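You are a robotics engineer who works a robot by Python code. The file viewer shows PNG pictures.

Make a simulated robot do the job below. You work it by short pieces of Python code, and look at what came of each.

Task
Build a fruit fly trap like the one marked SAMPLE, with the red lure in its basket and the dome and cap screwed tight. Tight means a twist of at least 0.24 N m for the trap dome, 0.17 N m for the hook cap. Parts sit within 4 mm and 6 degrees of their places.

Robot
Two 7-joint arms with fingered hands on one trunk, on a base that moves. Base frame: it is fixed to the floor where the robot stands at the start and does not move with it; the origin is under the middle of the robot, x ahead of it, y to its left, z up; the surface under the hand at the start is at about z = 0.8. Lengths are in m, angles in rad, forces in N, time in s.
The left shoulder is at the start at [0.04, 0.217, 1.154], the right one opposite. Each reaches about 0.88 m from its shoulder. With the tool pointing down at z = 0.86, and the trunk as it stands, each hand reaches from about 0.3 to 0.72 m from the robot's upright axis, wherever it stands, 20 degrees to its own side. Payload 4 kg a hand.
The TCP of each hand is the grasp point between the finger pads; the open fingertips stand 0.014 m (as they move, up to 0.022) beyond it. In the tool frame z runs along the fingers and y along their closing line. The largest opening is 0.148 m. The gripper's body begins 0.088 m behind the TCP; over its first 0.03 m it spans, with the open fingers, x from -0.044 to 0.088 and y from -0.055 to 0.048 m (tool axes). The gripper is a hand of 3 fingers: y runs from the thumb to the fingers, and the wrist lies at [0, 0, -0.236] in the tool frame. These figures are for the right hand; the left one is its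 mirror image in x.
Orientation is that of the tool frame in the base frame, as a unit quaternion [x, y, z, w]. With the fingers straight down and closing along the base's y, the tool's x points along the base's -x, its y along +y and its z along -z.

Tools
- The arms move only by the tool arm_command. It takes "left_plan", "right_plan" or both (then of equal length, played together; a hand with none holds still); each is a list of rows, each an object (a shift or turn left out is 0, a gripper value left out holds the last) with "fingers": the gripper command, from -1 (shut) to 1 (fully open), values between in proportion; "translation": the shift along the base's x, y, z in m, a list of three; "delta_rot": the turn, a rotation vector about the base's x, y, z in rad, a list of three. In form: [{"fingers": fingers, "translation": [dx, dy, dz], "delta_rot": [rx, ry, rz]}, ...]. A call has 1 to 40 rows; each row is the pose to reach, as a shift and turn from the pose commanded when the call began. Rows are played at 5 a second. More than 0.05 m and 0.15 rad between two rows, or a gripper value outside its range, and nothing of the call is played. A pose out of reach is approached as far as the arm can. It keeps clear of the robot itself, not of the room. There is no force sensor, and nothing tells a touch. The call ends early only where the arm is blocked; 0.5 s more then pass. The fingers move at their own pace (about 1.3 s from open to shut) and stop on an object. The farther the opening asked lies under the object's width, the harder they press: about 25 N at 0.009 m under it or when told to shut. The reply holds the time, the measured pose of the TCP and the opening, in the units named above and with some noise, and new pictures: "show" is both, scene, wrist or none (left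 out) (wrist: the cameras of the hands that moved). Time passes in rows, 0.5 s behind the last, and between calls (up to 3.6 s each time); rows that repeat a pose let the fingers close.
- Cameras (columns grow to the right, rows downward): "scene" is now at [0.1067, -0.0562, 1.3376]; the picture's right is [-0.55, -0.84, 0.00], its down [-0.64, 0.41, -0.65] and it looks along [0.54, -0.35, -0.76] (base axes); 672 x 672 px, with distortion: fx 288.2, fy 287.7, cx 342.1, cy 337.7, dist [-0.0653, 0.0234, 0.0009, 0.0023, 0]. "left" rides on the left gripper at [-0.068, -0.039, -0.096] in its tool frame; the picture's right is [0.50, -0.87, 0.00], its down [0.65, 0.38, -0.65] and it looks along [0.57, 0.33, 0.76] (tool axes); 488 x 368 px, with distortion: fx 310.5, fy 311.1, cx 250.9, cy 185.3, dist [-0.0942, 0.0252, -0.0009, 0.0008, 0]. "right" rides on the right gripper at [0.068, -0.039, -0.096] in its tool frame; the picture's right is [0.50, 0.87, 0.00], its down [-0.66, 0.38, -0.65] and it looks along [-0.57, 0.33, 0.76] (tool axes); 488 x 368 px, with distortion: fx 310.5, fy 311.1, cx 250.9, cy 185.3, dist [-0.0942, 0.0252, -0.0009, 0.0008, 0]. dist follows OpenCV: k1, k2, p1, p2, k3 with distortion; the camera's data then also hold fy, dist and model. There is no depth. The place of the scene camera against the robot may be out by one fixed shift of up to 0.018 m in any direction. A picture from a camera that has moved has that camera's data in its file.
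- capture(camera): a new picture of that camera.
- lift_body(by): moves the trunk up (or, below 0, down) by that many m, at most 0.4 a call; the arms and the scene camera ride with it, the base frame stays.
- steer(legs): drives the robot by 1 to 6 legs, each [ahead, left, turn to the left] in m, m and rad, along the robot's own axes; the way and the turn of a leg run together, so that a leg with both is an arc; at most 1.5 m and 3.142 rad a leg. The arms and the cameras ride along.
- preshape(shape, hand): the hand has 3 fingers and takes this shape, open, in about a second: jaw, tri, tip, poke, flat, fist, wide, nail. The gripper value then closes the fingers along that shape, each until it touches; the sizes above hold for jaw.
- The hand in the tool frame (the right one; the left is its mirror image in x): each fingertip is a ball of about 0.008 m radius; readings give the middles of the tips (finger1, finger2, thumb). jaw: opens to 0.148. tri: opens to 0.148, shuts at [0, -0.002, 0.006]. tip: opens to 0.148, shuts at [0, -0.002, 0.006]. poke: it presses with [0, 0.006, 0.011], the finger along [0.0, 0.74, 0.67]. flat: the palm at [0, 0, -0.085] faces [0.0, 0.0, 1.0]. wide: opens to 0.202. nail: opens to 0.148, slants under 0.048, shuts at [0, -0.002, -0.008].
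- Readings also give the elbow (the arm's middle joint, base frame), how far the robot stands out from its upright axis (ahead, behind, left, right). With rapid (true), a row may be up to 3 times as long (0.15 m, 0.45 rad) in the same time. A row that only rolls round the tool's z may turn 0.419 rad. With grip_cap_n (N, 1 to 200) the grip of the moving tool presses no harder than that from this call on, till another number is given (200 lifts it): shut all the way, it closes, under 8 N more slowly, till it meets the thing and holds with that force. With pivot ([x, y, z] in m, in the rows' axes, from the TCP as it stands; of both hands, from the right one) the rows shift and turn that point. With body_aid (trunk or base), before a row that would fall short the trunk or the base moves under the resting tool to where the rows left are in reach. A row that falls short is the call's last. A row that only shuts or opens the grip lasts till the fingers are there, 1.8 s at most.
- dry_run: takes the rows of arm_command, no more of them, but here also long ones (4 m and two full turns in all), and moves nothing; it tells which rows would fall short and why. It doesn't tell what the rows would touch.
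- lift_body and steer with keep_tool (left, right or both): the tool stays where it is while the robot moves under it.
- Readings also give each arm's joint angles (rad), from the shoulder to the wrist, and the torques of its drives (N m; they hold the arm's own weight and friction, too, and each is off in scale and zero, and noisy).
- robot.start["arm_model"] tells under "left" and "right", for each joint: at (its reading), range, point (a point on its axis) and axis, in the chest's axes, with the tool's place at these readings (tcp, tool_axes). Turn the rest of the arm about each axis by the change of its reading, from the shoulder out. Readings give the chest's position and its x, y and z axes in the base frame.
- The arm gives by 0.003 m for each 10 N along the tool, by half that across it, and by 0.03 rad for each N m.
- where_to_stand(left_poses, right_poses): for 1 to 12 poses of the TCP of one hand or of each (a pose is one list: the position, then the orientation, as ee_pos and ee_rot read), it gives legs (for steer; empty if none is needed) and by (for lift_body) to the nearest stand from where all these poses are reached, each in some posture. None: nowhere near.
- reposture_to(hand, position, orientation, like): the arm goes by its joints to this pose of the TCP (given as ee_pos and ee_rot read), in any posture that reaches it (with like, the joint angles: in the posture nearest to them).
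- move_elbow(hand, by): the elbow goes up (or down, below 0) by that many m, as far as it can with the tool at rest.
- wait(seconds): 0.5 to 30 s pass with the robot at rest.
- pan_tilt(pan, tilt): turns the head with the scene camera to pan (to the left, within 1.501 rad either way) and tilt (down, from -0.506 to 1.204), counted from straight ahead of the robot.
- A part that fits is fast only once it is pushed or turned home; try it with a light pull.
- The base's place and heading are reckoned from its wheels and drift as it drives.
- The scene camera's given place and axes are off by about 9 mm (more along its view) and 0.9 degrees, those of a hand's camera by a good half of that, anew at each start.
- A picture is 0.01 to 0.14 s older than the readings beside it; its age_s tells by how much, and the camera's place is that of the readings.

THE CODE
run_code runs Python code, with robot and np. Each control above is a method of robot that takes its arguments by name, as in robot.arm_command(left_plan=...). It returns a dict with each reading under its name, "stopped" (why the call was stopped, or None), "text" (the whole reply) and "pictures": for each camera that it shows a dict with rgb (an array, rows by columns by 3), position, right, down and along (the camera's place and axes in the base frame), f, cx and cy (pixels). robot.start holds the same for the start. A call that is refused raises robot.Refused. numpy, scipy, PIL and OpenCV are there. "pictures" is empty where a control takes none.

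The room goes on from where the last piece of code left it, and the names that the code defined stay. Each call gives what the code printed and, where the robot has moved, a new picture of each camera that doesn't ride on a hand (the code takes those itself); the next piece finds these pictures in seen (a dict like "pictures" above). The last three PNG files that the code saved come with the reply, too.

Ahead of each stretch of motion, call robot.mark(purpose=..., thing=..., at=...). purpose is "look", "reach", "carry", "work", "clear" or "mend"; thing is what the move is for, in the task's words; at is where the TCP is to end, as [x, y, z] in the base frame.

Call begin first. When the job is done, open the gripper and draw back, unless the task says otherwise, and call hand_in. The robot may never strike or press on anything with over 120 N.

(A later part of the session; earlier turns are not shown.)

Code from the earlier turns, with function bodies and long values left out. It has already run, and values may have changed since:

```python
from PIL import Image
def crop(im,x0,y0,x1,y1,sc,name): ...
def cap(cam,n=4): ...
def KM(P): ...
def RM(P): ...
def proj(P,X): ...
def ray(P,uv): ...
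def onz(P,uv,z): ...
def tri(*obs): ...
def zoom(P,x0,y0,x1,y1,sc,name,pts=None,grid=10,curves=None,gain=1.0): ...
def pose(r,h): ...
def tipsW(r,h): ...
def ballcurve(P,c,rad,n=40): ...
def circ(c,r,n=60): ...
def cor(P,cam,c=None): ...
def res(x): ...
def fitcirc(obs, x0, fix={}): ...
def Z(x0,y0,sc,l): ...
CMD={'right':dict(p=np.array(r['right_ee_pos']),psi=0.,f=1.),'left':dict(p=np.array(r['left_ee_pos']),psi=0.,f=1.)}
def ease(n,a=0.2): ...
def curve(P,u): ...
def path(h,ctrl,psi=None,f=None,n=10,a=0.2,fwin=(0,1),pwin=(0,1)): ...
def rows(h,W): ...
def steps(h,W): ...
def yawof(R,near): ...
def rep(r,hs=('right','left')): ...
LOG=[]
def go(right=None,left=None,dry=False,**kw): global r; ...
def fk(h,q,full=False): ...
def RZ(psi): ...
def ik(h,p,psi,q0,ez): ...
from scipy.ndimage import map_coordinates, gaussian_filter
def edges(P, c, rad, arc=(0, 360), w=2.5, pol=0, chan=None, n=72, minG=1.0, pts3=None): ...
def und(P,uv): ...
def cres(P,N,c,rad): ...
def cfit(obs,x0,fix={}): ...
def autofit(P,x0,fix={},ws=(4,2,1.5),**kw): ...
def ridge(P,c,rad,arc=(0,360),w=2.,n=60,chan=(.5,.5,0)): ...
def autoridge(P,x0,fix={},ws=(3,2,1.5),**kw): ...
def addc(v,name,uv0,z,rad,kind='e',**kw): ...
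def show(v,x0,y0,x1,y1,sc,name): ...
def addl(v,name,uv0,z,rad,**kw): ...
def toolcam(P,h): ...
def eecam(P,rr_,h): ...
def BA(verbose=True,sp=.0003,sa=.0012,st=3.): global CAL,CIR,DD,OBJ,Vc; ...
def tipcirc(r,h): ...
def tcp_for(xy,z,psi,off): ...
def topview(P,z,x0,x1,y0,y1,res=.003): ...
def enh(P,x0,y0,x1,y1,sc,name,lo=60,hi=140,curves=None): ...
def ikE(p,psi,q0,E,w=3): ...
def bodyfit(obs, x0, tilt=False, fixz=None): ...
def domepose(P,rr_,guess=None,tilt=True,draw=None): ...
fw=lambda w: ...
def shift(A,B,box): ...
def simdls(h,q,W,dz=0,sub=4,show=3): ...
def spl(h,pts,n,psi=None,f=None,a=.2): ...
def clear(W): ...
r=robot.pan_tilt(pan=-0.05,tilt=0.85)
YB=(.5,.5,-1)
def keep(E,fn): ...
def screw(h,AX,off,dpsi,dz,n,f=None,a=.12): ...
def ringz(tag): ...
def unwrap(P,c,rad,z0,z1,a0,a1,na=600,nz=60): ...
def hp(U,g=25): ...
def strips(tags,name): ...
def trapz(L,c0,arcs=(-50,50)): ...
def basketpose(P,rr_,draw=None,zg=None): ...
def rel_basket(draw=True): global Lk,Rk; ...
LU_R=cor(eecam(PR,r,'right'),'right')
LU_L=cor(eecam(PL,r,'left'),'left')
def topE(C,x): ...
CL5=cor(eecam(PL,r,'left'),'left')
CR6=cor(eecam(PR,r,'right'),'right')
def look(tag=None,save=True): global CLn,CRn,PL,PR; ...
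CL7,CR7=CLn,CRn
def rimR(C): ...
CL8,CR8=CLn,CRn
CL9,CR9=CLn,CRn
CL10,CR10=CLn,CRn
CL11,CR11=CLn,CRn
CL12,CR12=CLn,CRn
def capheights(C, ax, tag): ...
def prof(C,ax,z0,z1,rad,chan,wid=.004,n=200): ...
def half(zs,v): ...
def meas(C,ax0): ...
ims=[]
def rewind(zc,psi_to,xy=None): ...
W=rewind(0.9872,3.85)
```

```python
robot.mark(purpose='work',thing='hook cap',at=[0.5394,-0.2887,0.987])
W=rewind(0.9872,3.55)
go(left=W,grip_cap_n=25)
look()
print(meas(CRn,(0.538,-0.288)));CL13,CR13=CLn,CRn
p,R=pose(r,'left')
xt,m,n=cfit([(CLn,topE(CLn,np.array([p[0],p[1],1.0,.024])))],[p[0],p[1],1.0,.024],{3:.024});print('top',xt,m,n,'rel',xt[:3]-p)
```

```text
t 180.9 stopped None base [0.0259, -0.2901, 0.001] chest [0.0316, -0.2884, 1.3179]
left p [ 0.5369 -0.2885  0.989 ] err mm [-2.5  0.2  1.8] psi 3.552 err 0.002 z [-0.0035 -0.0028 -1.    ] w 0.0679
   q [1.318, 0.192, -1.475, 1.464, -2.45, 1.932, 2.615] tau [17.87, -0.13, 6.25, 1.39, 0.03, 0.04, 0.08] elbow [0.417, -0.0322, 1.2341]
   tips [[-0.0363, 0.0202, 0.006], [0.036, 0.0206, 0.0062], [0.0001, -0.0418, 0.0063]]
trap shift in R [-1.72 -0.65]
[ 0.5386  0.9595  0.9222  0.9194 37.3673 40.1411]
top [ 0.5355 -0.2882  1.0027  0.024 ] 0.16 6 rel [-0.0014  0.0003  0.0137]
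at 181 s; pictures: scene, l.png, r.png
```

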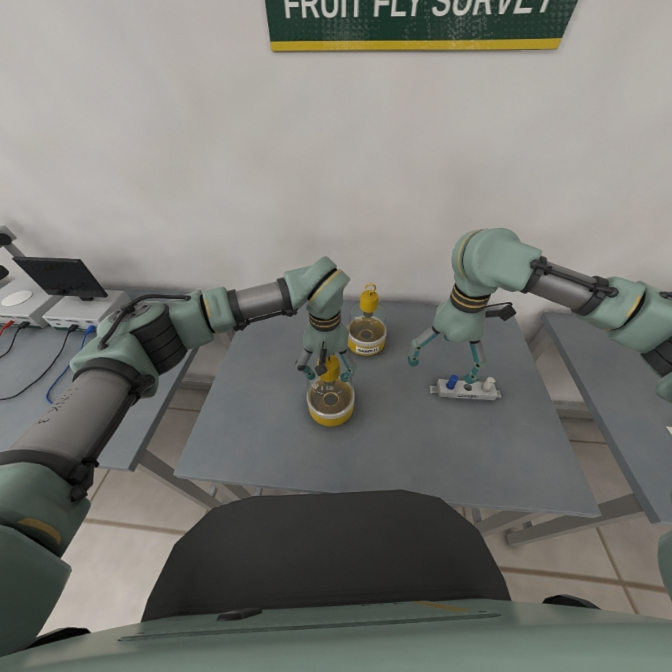

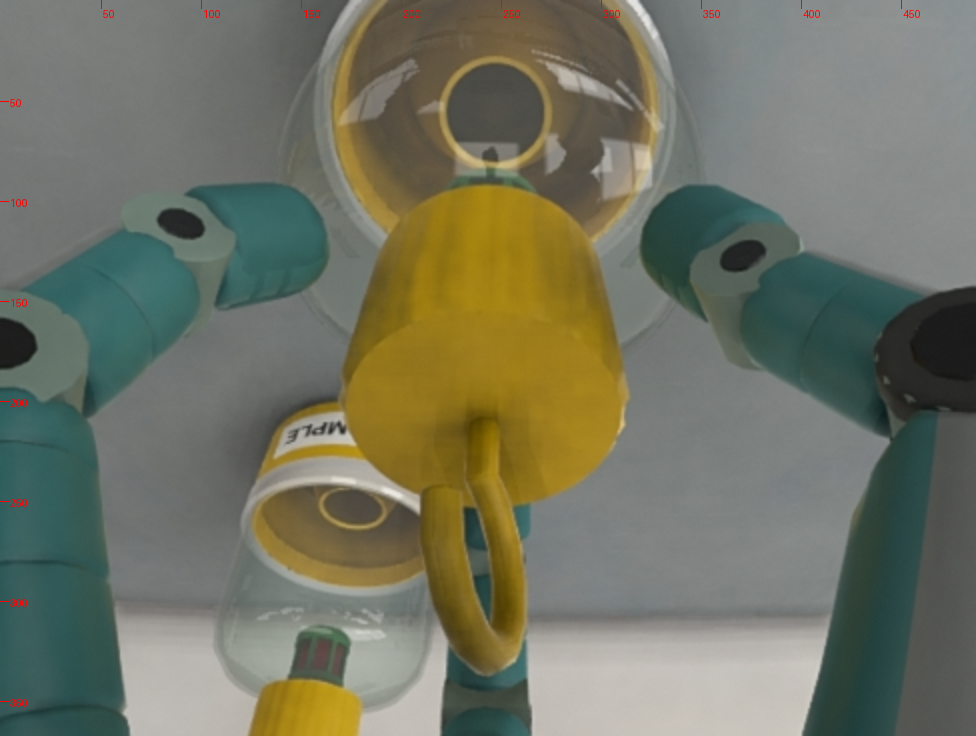

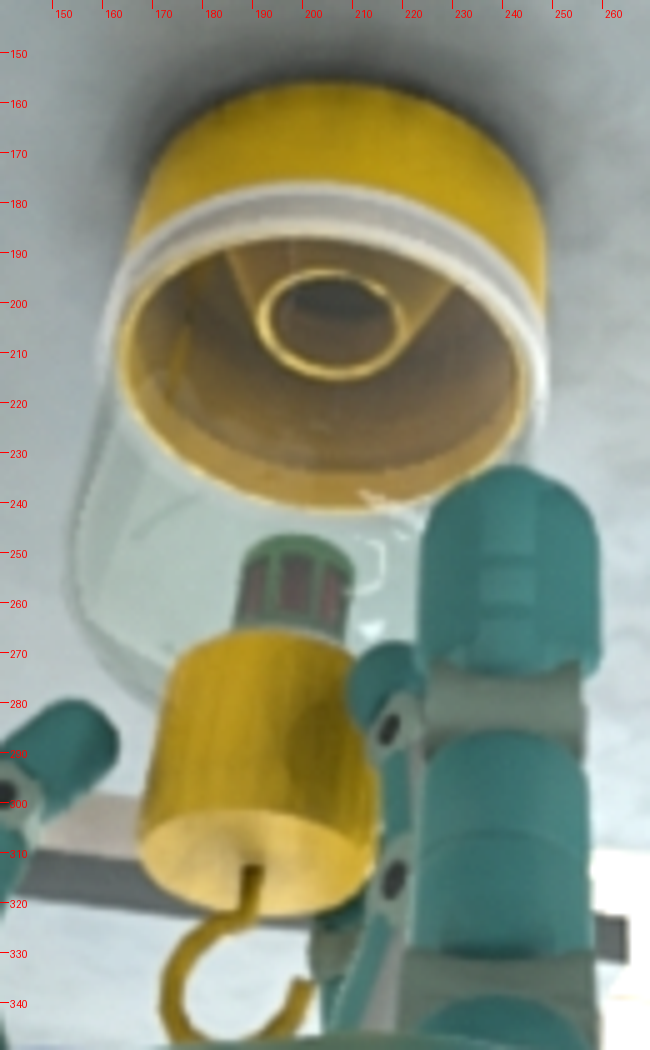

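```python
c=CMD['left'];p1=c['p']+[0.0005,0,0]
W=[(p1,c['psi'],fw(.058)),(p1,c['psi'],fw(.049)),(p1,c['psi'],fw(.040)),(p1,c['psi'],fw(.040))]
p2=p1+[0,0,-0.007]
W+=[((p1+p2)/2,c['psi'],fw(.040)),(p2,c['psi']-0.05,fw(.040))]
W+=[(p2,c['psi']-0.05-5.6*u,fw(.040)) for u in ease(24,.14)]
print(steps('left',W));go(left=W,dry=True)
go(left=W,grip_cap_n=20)
look()
print(meas(CRn,(0.538,-0.288)));CL14,CR14=CLn,CRn
```

```text
(np.float64(0.0035000000000000586), np.float64(0.27081174438687494))
left (np.float64(0.0035000000000000586), np.float64(0.27081174438687494))
every row is in reach
left fingertips at the last pose, as now bent (base frame): [[0.538, -0.331, 0.976], [0.574, -0.269, 0.976], [0.502, -0.268, 0.976]]
t 187.8 stopped None base [0.0259, -0.29, 0.001] chest [0.0291, -0.2883, 1.3172]
left p [ 0.5384 -0.29    0.9863] err mm [-1.5 -1.3  6.1] psi -2.099 err 0.001 z [ 0.0037 -0.0025 -1.    ] w 0.0501
   q [1.679, 0.113, -2.072, 1.454, -1.758, 1.293, -2.754] tau [14.92, 0.35, 3.58, -1.56, 0.01, -0.23, -0.1] elbow [0.4332, -0.0582, 1.3447]
   tips [[-0.0263, 0.015, 0.0043], [0.0255, 0.0144, 0.0044], [0.0004, -0.0293, 0.0053]]
trap shift in R [-1.83 -0.94]
[ 0.5391  0.9548  0.9215  0.9187 33.3333 36.1072]
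at 188 s; pictures: scene, l.png, r.png
```

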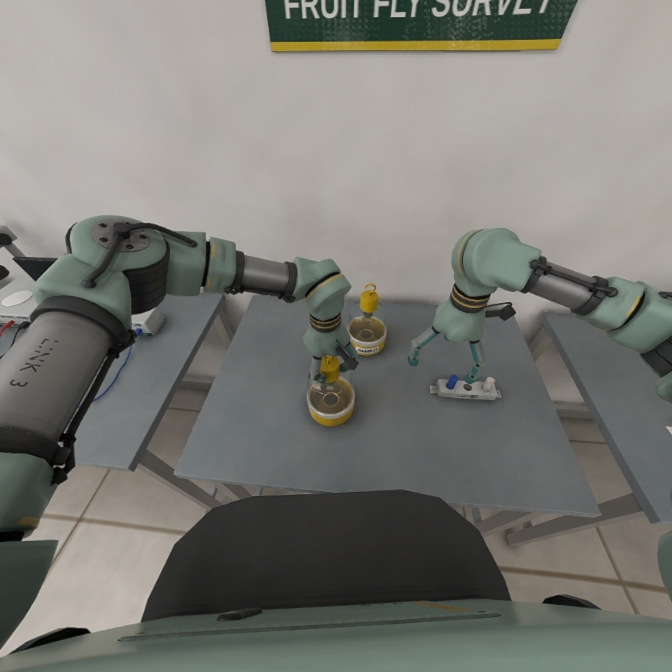

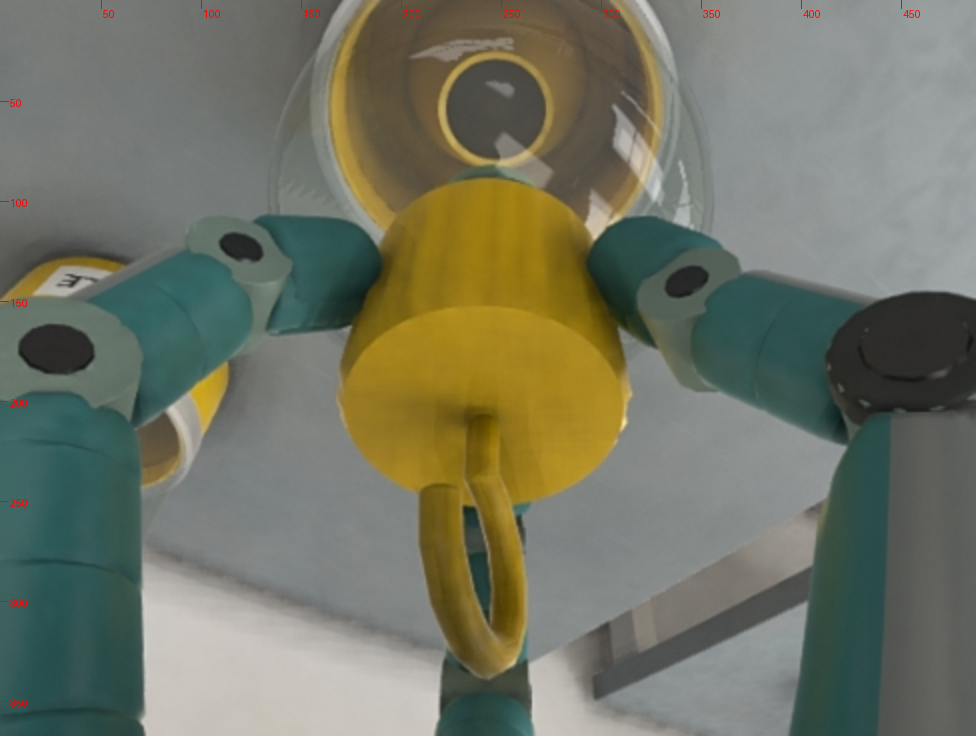

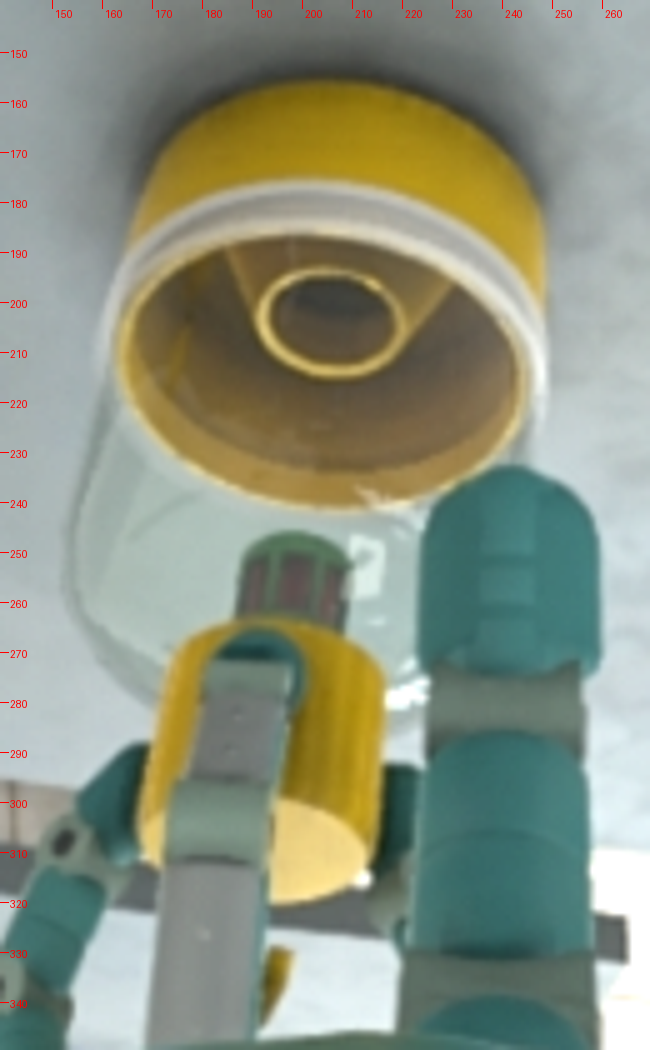

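```python
W=rewind(0.9845,1.6)
go(left=W,grip_cap_n=20)
look()
print(meas(CRn,(0.538,-0.288)));CL15,CR15=CLn,CRn
```

```text
t 191.8 stopped None base [0.0259, -0.2901, 0.001] chest [0.0319, -0.2886, 1.3171]
left p [ 0.5381 -0.2885  0.9866] err mm [-1.8  0.2  2.1] psi 1.599 err -0.001 z [-0.0028 -0.     -1.    ] w 0.0671
   q [1.497, 0.182, -1.765, 1.456, -2.105, 1.62, 0.834] tau [18.34, -1.09, 6.23, -0.61, 0.16, -0.06, -0.06] elbow [0.4308, -0.0346, 1.2875]
   tips [[-0.0362, 0.0214, 0.0057], [0.0363, 0.0203, 0.006], [0.0001, -0.0424, 0.0059]]
trap shift in R [-1.54 -1.13]
[ 0.538   0.9561  0.9214  0.9182 34.7653 37.901 ]
at 192 s; pictures: scene, l.png, r.png
```

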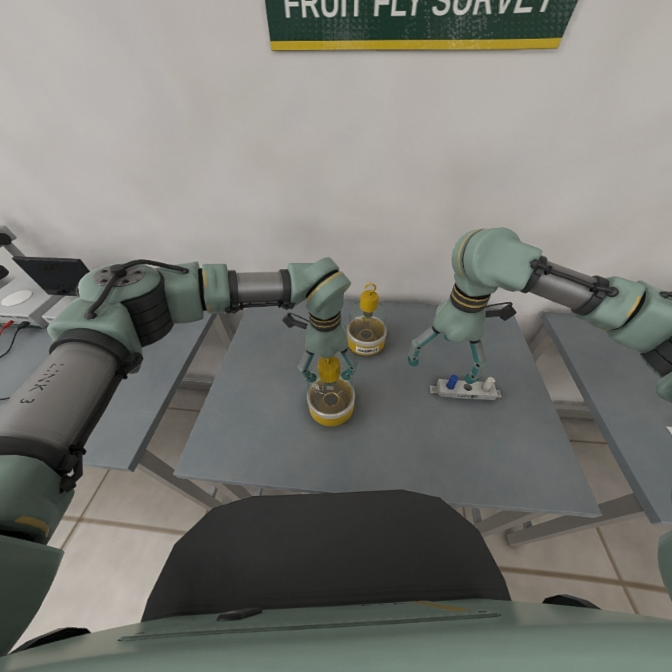

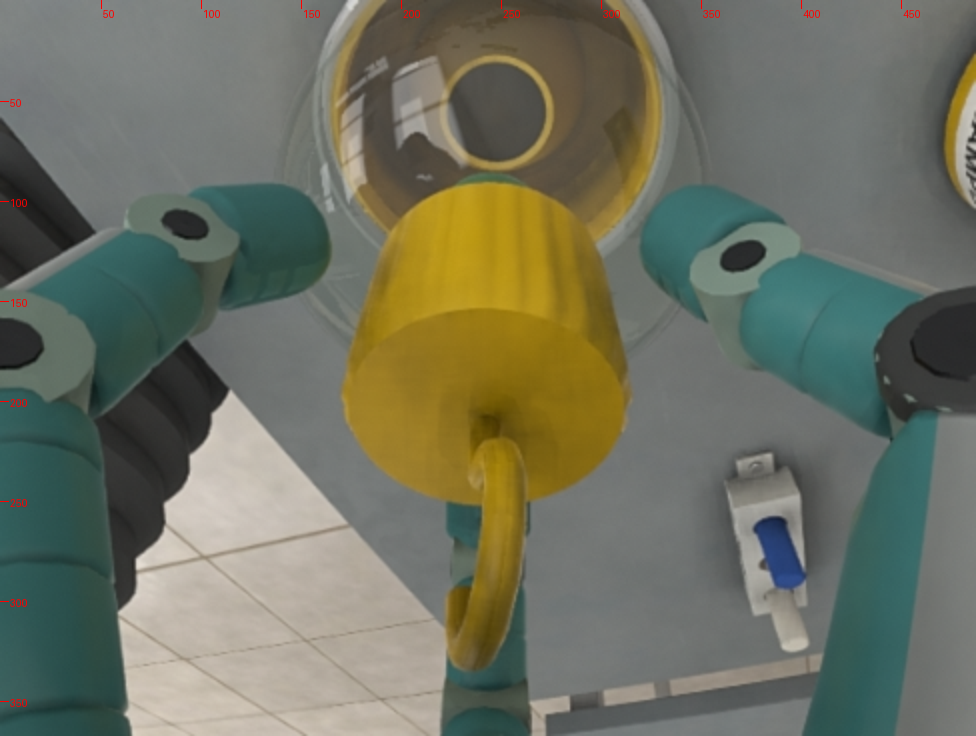

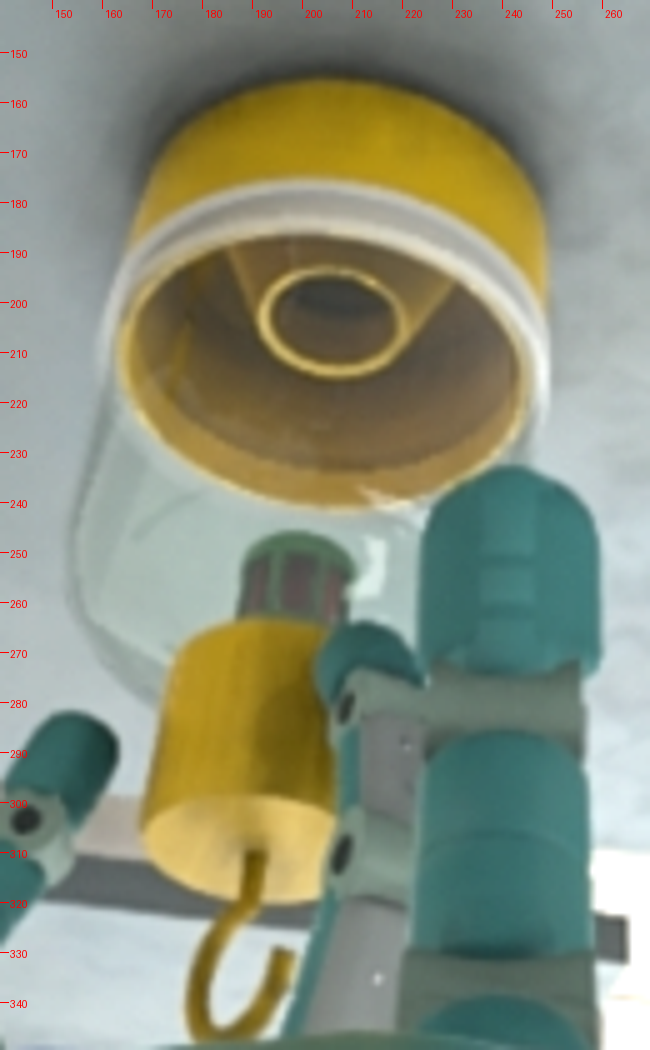

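```python
c=CMD['left'];p1=c['p'].copy()
W=[(p1,c['psi'],fw(.058)),(p1,c['psi'],fw(.049)),(p1,c['psi'],fw(.040)),(p1,c['psi'],fw(.040))]
p2=p1+[0,0,-0.0130]
W+=[(p1+(p2-p1)*u,c['psi']-0.1*u*u,fw(.040)) for u in (.25,.5,.75,1)]
W+=[(p2,c['psi']-0.1-1.3*u,fw(.040)) for u in np.linspace(0,1,11)[1:]]
print(steps('left',W))
go(left=W,grip_cap_n=25)
look()
print(meas(CRn,(0.538,-0.288)));CL16,CR16=CLn,CRn
```

```text
(np.float64(0.003250000000000086), np.float64(0.13000000000000012))
t 196.7 stopped None base [0.0259, -0.2901, 0.001] chest [0.0276, -0.2879, 1.3185]
left p [ 0.5394 -0.2899  0.9824] err mm [-0.5 -1.2 10.9] psi 0.208 err 0.008 z [-0.0018 -0.0022 -1.    ] w 0.0507
   q [1.581, 0.15, -1.915, 1.436, -1.932, 1.457, -0.503] tau [11.74, -1.1, -1.21, -1.08, -0.03, 0.04, -0.2] elbow [0.4332, -0.0454, 1.3159]
   tips [[-0.0224, 0.0174, 0.0029], [0.0287, 0.0118, 0.0035], [-0.0003, -0.0303, 0.0045]]
trap shift in R [-1.1  -1.63]
[ 0.5384  0.9546  0.9205  0.9175 34.0515 37.0666]
at 197 s; pictures: scene, l.png, r.png
```

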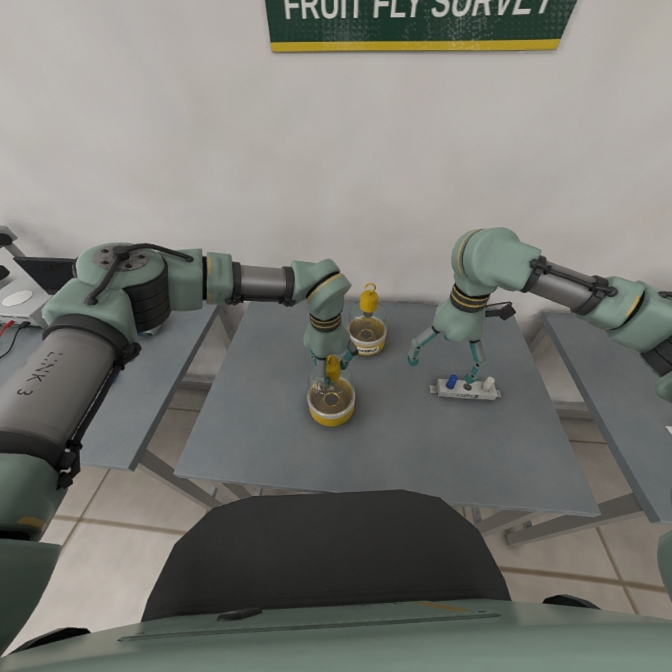

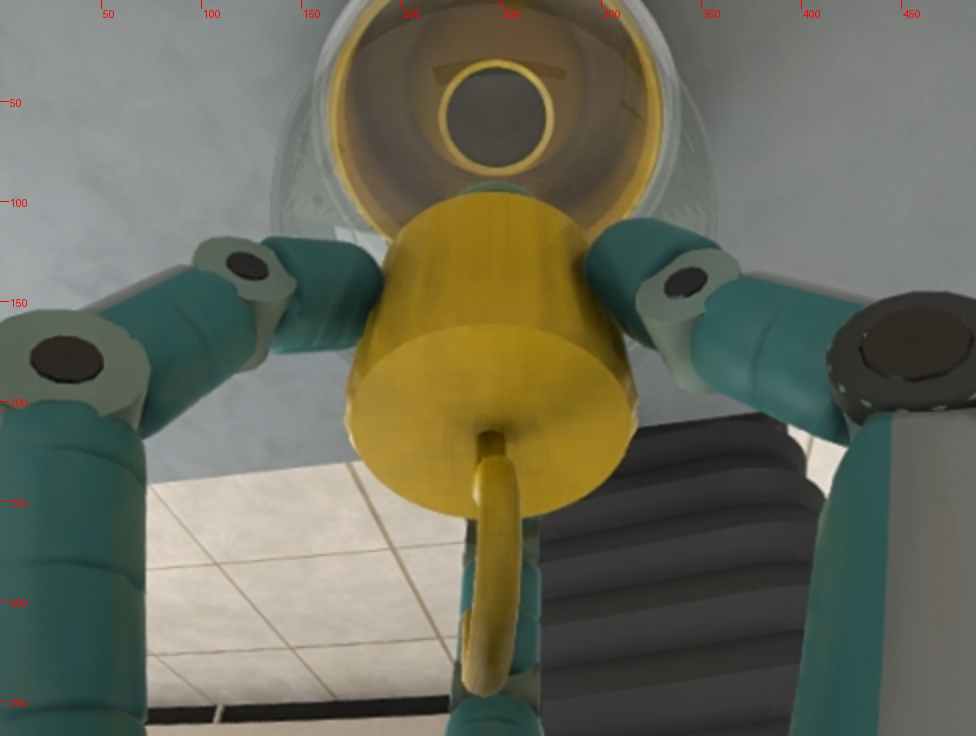

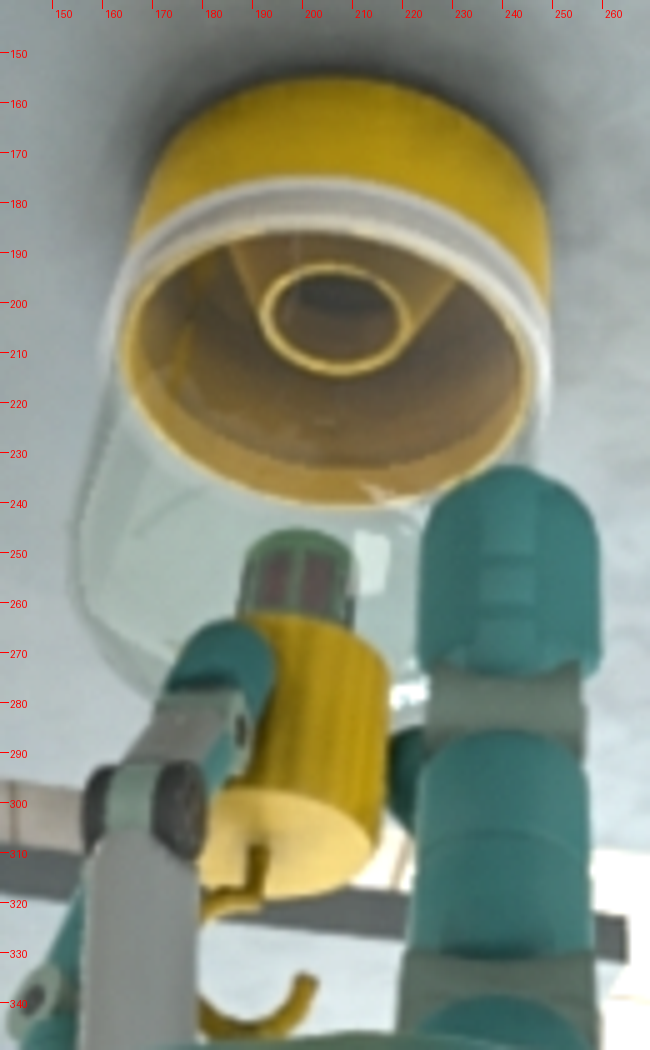

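```python
def wrench(rl,rf):
    out=[]
    q=np.array(rl['left_joint angles']);P,T,J,A=fk('left',q,True);Jm=np.vstack([np.cross(A,P-J).T,A.T])
    return Jm
Jm=wrench(r,None);print(np.round(Jm,3))
for l,cm in LOG[-14:]:
    p,R=pose(l,'left')
    print(l['time'],'psi',round(cm['left']['psi'],2),'perr',round(yawof(R,cm['left']['psi'])-cm['left']['psi'],3),'dz',round((p[2]-cm['left']['p'][2])*1e3,1),l['left_joint torques'],l['left_gripper_width'])
ims=[]
for C in (CR13,CR15,CR16):
    ims.append(np.array(Image.fromarray(np.clip(C['rgb'][148:275,155:255]*1.6,0,255).astype(np.uint8)).resize((100*6,127*6),Image.BICUBIC)))
Image.fromarray(np.hstack(ims)).save('r.png')
```

```text
[[ 0.332  0.218  0.047 -0.338 -0.213 -0.134  0.   ]
 [-0.     0.467 -0.333 -0.112 -0.064  0.154 -0.   ]
 [ 0.471  0.002  0.285 -0.025 -0.    -0.001  0.   ]
 [-0.002 -0.011 -0.989 -0.039 -0.273  0.654 -0.002]
 [-1.     0.001 -0.147  0.333  0.903  0.569  0.005]
 [ 0.001  1.    -0.01  -0.942  0.331  0.499  1.   ]]
152.9 psi 2.55 perr -0.005 dz 2.2 [14.56, 4.53, 5.83, 0.96, 0.03, 0.06, 0.0] 0.0472
154.2 psi 2.55 perr -0.005 dz 3.5 [15.02, 4.11, 6.19, 0.76, 0.04, 0.11, -0.03] 0.0472
159.2 psi 3.85 perr -0.002 dz 1.2 [18.59, -0.88, 6.16, 0.46, 0.02, 0.01, -0.05] 0.0484
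161.0 psi 3.85 perr -0.002 dz 2.5 [18.08, -1.1, 6.19, 1.15, -0.14, -0.05, -0.04] 0.0484
162.3 psi 3.85 perr -0.002 dz 7.8 [14.09, -0.9, 3.12, 0.19, -0.04, -0.36, 0.01] 0.0488
166.8 psi 1.45 perr 0.003 dz 7.4 [14.29, 0.09, 3.32, -1.29, -0.24, -0.58, -0.09] 0.0488
170.3 psi -0.55 perr 0.003 dz 7.8 [13.39, -2.08, 3.39, -0.94, 0.22, -0.8, -0.04] 0.0488
172.7 psi -1.15 perr 0.002 dz 13.2 [9.22, -0.56, -0.17, -0.43, 0.12, -0.49, -0.11] 0.0496
174.1 psi -1.6 perr -0.002 dz 13.3 [9.85, -0.52, -0.14, -1.76, -0.11, -0.71, 0.0] 0.0497
175.7 psi -2.22 perr 0.0 dz 12.5 [8.82, -1.92, 0.24, -0.79, -0.09, -0.74, -0.05] 0.0502
180.9 psi 3.55 perr 0.002 dz 1.8 [17.87, -0.13, 6.25, 1.39, 0.03, 0.04, 0.08] 0.0679
187.8 psi -2.1 perr 0.001 dz 6.1 [14.92, 0.35, 3.58, -1.56, 0.01, -0.23, -0.1] 0.0501
191.8 psi 1.6 perr -0.001 dz 2.1 [18.34, -1.09, 6.23, -0.61, 0.16, -0.06, -0.06] 0.0671
196.7 psi 0.2 perr 0.008 dz 10.9 [11.74, -1.1, -1.21, -1.08, -0.03, 0.04, -0.2] 0.0507
at 197 s; pictures: r.png
```

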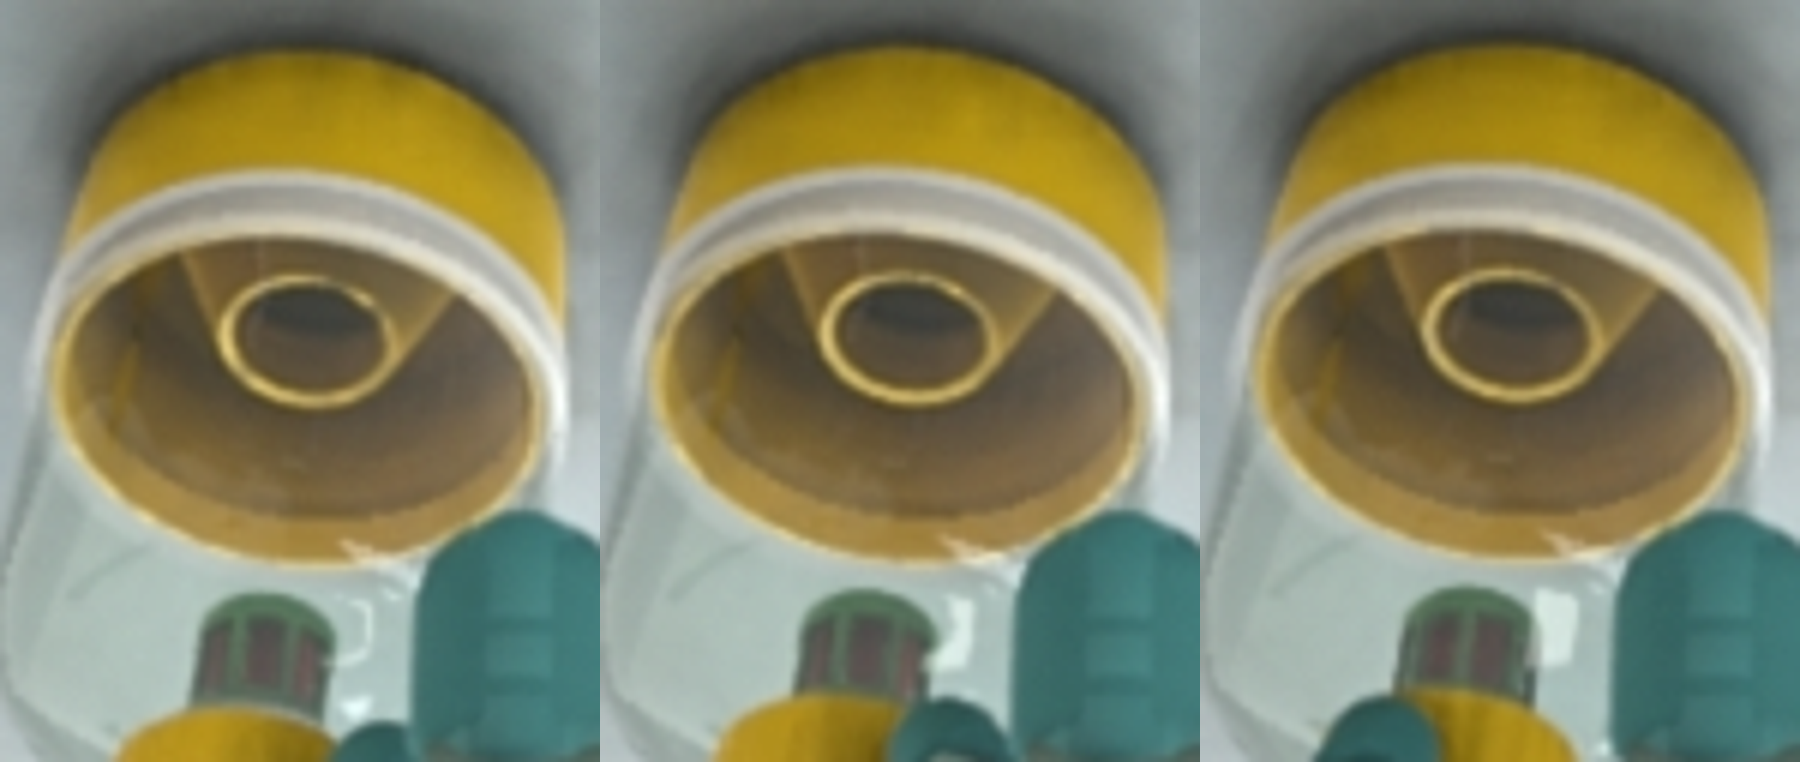

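```python
c=CMD['left'];p1=c['p'].copy();p2=p1+[0,0,-0.0055]
W=[(p1+(p2-p1)*u,c['psi'],c['f']) for u in (.5,1)]
W+=[(p2,c['psi']-0.32*u,c['f']) for u in np.linspace(0,1,6)[1:]]
go(left=W,grip_cap_n=30)
look()
print(meas(CRn,(0.538,-0.288)));CL17,CR17=CLn,CRn
```

```text
t 198.6 stopped None base [0.0259, -0.2901, 0.001] chest [0.0284, -0.2893, 1.318]
left p [ 0.5382 -0.2923  0.9814] err mm [-1.7 -3.6 15.4] psi -0.110 err 0.010 z [-0.0003 -0.006  -1.    ] w 0.0515
   q [1.593, 0.141, -1.944, 1.433, -1.902, 1.421, -0.81] tau [7.35, 0.4, -3.41, -0.07, -0.2, 0.08, -0.42] elbow [0.429, -0.0461, 1.3162]
   tips [[-0.0181, 0.0202, 0.0022], [0.0315, 0.01, 0.0043], [-0.0003, -0.0303, 0.0045]]
trap shift in R [ 0.09 -2.08]
[ 0.5365  0.9567  0.9196  0.917  37.1224 39.7757]
at 199 s; pictures: scene, l.png, r.png
```

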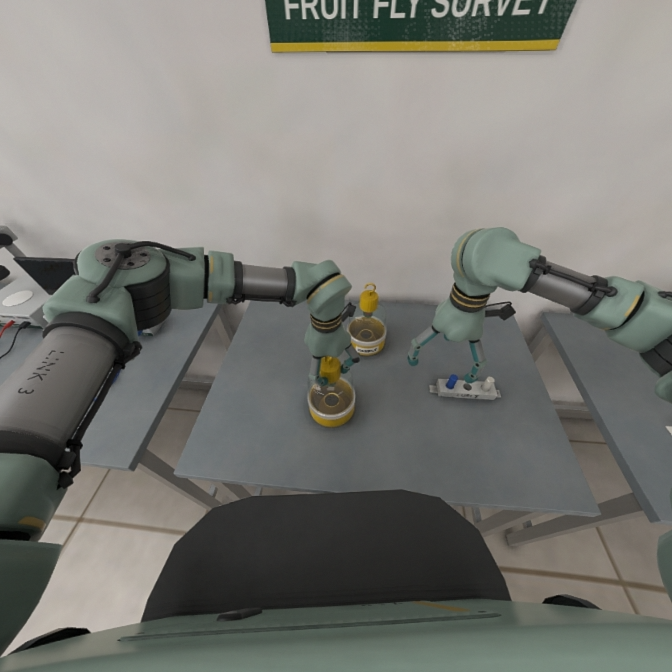

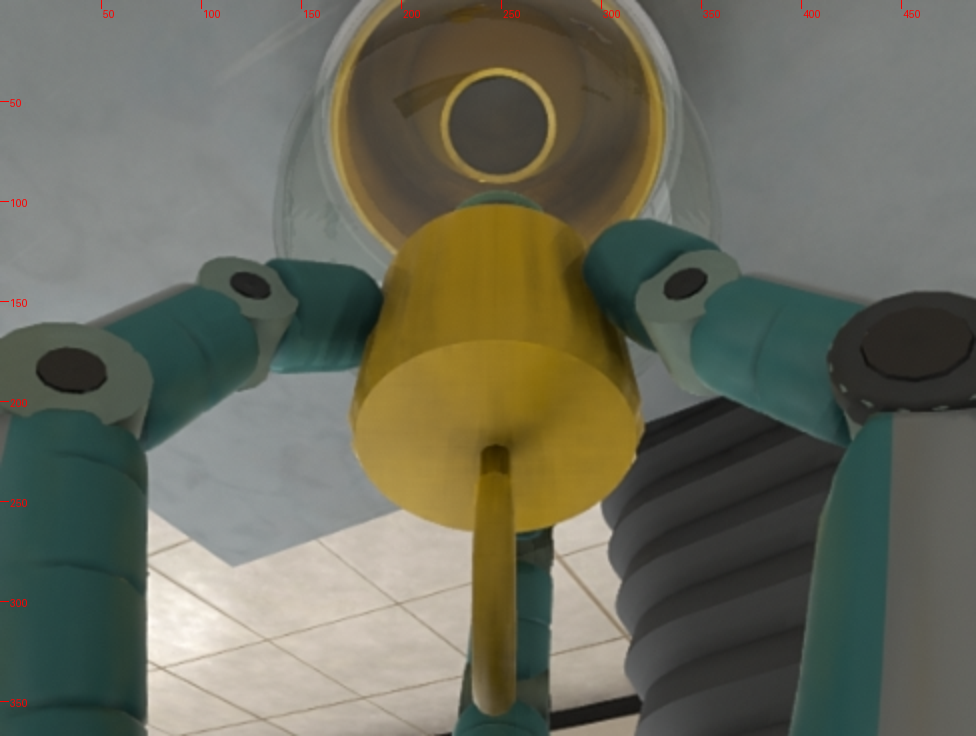

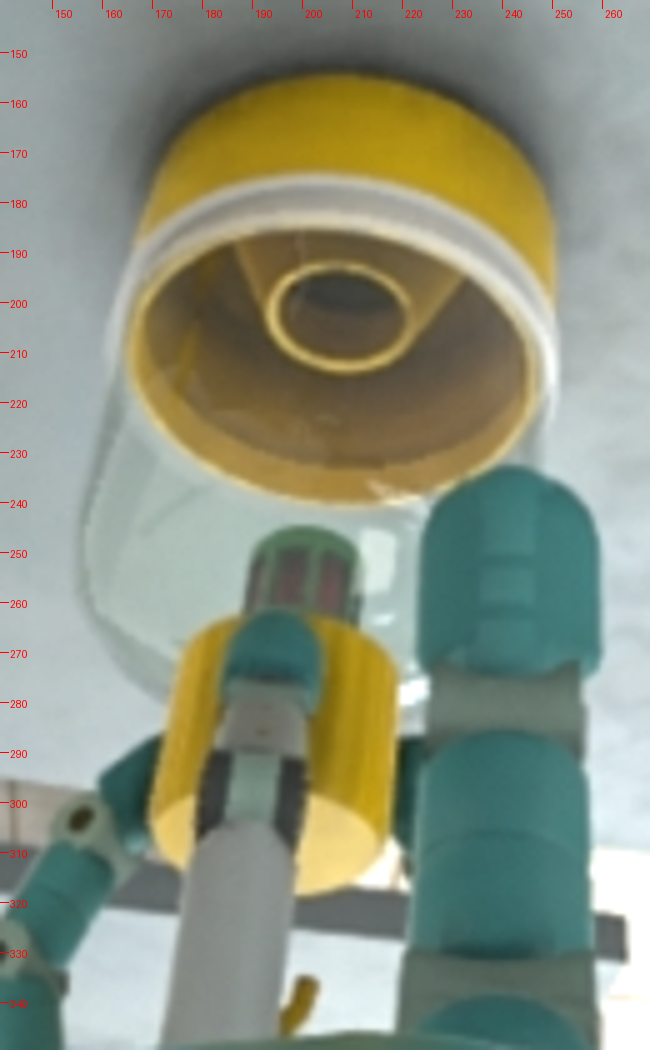

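```python
robot.mark(purpose='clear',thing='hook cap',at=[0.47,-0.03,1.11])
c=CMD['left'];p0=c['p'].copy();p1=p0+[-0.0005,-0.001,0.0155]
W=[(p0+(p1-p0)*u,c['psi']+0.12*min(1,u*1.5),c['f']) for u in (1/3,2/3,1)]
W+=[(p1,c['psi']+0.12,fw(.085))]
go(left=W,grip_cap_n=30)
look()
print(meas(CRn,(0.538,-0.290)))
```

```text
t 200.6 stopped None base [0.0259, -0.29, 0.001] chest [0.0309, -0.2887, 1.3173]
left p [ 0.5383 -0.2904  0.9845] err mm [-1.1 -0.7  3. ] psi -0.002 err -0.002 z [-0.004  0.    -1.   ] w 0.084
   q [1.599, 0.147, -1.936, 1.452, -1.911, 1.438, -0.695] tau [18.16, -0.24, 5.54, -1.32, -0.04, -0.07, 0.05] elbow [0.4295, -0.0463, 1.3167]
   tips [[-0.0436, 0.0247, 0.0063], [0.0449, 0.0252, 0.0063], [0.0004, -0.0494, 0.006]]
trap shift in R [ 0.29 -1.56]
[ 0.5363  0.9575  0.9222  0.9195 35.3608 38.014 ]
at 201 s; pictures: scene, l.png, r.png
```

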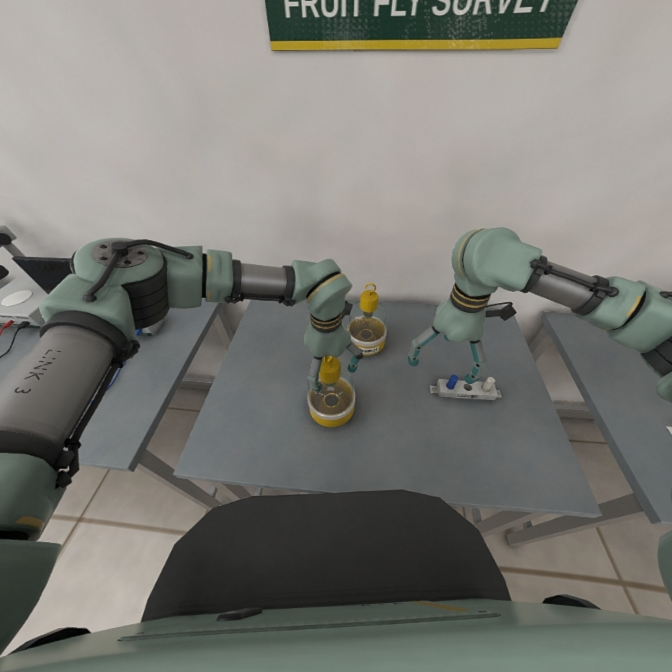

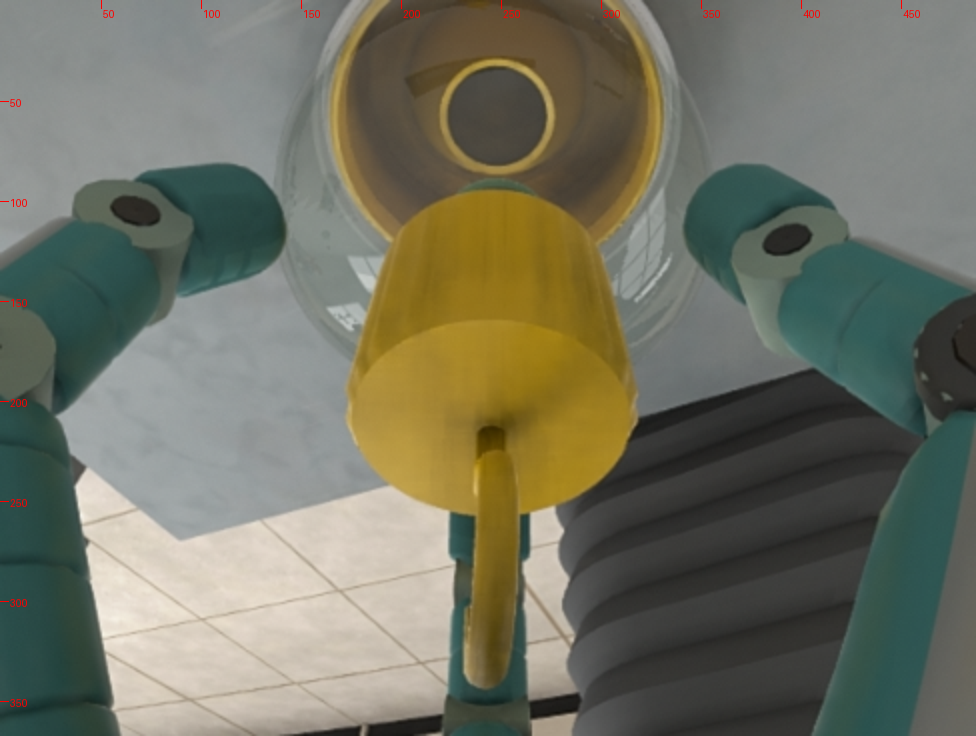

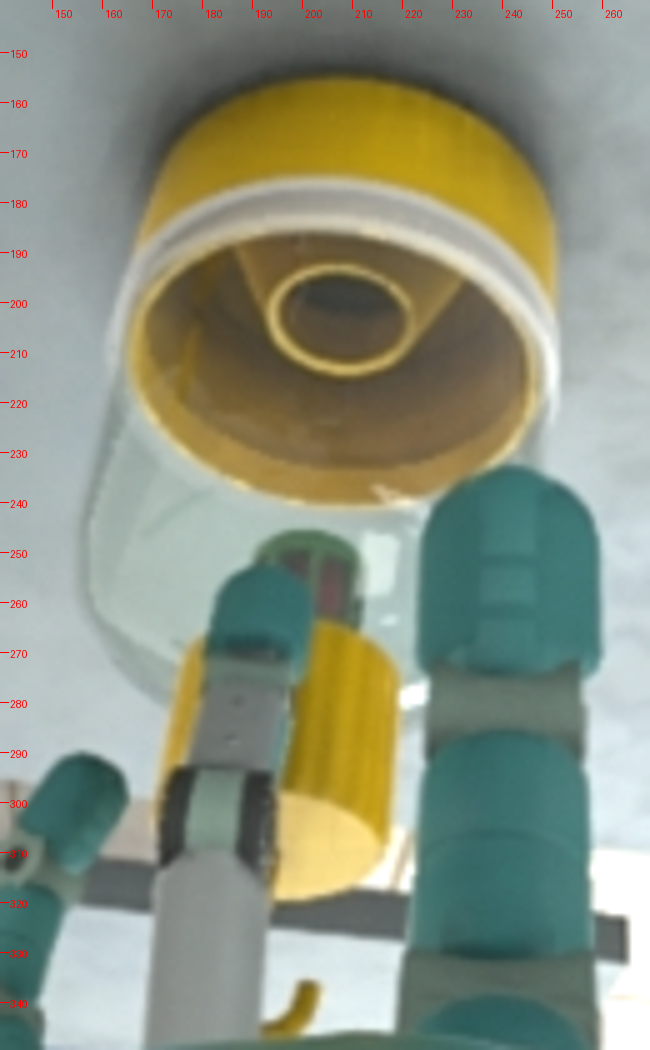

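```python
c=CMD['left'];p0=c['p'].copy()
W=path('left',[np.r_[p0[:2],1.06],np.r_[p0[:2],1.125],np.array([0.535,-0.27,1.125]),np.array([0.48,-0.06,1.11])],f=fw(.11),n=14,a=.22)
print(np.round([w[0] for w in W],3),steps('left',W))
go(left=W,dry=True)
```

```text
[[ 0.539 -0.29   0.986]
 [ 0.539 -0.29   1.   ]
 [ 0.539 -0.289  1.022]
 [ 0.539 -0.288  1.046]
 [ 0.538 -0.286  1.067]
 [ 0.537 -0.28   1.085]
 [ 0.535 -0.27   1.099]
 [ 0.531 -0.255  1.109]
 [ 0.525 -0.232  1.115]
 [ 0.516 -0.199  1.117]
 [ 0.504 -0.154  1.116]
 [ 0.492 -0.106  1.113]
 [ 0.483 -0.072  1.111]
 [ 0.48  -0.06   1.11 ]] (np.float64(0.049140005173094824), np.float64(0.0))
left (np.float64(0.049140005173094824), np.float64(0.0))
every row is in reach
left fingertips at the last pose, as now bent (base frame): [[0.521, -0.036, 1.106], [0.434, -0.035, 1.106], [0.478, -0.111, 1.106]]
at 201 s; pictures: scene
```

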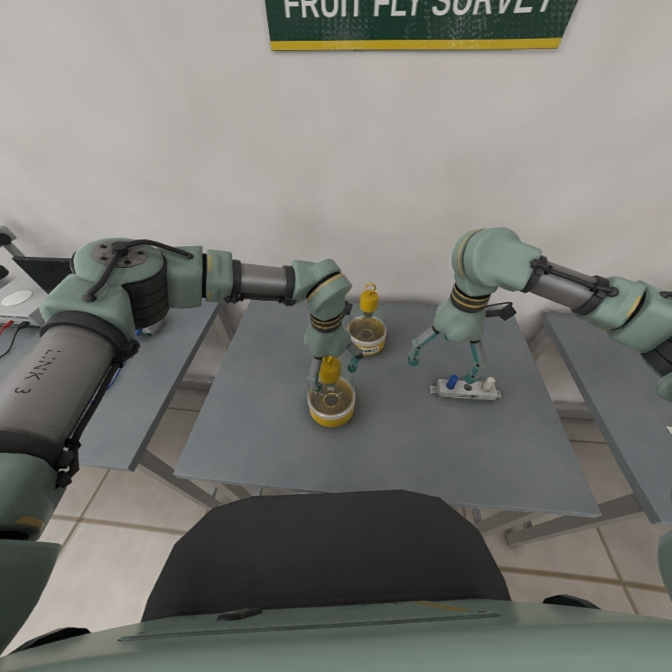

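```python
W=path('left',[np.r_[p0[:2],1.06],np.r_[p0[:2],1.125],np.array([0.535,-0.27,1.125]),np.array([0.48,-0.06,1.11])],f=fw(.11),n=16,a=.25)
robot.mark(purpose='clear',thing='hook cap',at=[0.48,-0.06,1.11])
go(left=W)
look(save=False)
zoom(CRn,140,140,270,368,5,'r.png',gain=1.6)
print(meas(CRn,(0.538,-0.290)))
PS=cap('scene',4);zoom(PS,285,265,520,440,5,'s.png',grid=50)
```

```text
t 205.0 stopped None base [0.0259, -0.2901, 0.001] chest [0.0318, -0.2886, 1.3189]
left p [ 0.4769 -0.0596  1.1127] err mm [-3.1  0.4  2.7] psi -0.002 err -0.002 z [-0.004  0.    -1.   ] w 0.1066
   q [1.95, 0.803, -1.988, 1.99, -1.861, 1.602, -0.937] tau [14.5, -3.16, 5.74, -1.96, 0.04, -0.13, 0.1] elbow [0.3244, 0.1715, 1.409]
   tips [[-0.053, 0.0314, 0.0063], [0.054, 0.0313, 0.0063], [0.0004, -0.0618, 0.0062]]
trap shift in R [ 0.22 -2.11]
[ 0.536   0.9556  0.9211  0.9192 34.4483 36.378 ]
at 205 s; pictures: scene, r.png, s.png
```

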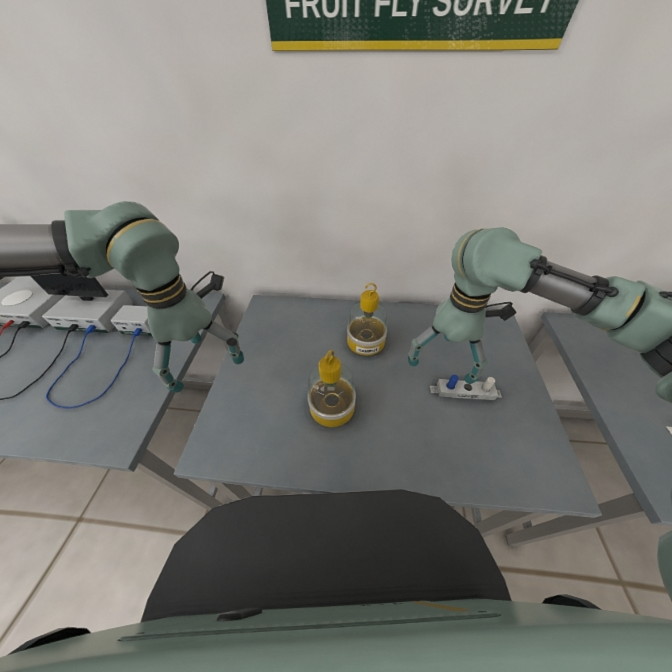

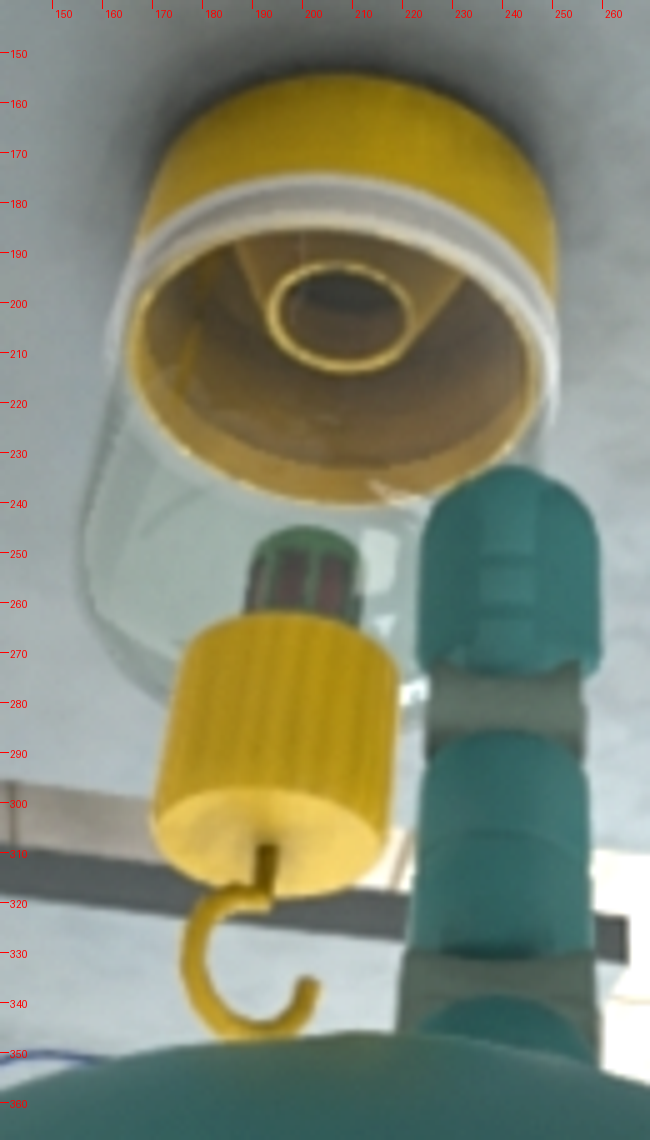

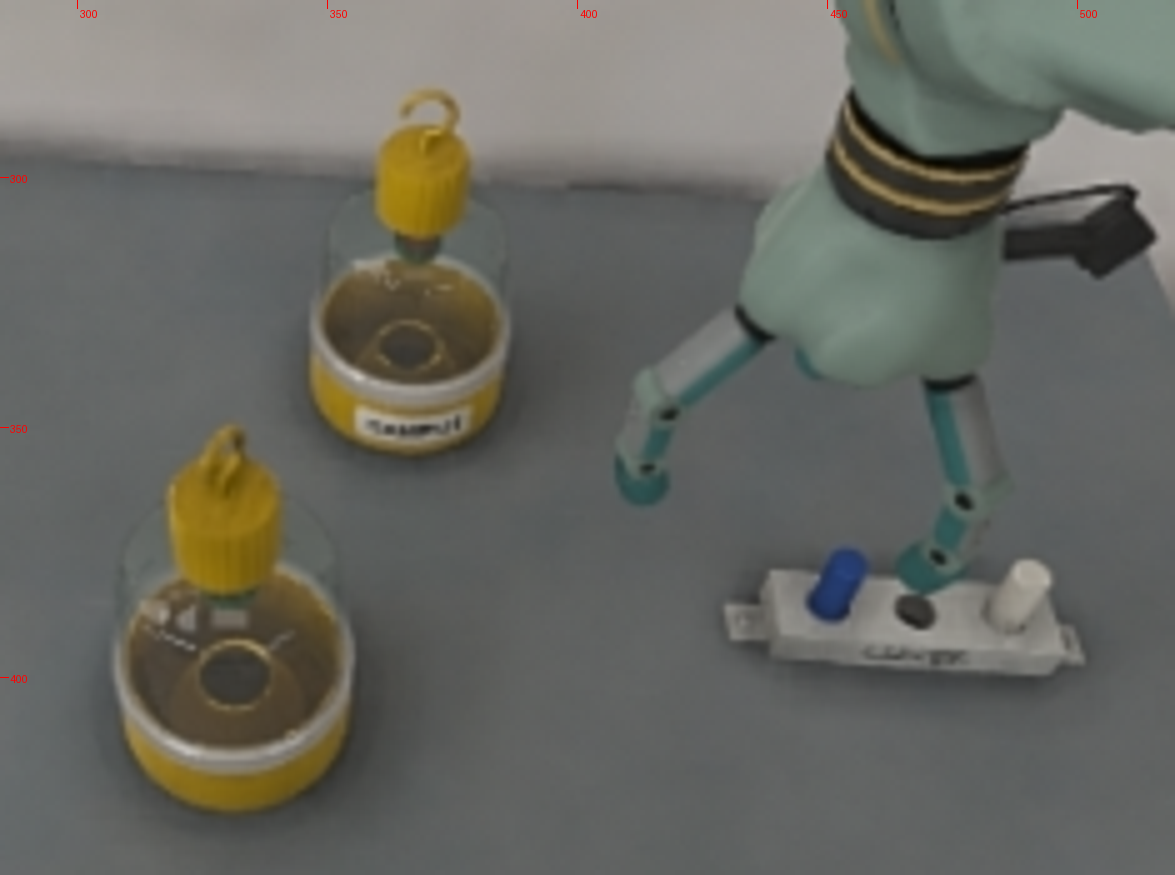

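Request:
hand_in()

```text
Handed in.
```

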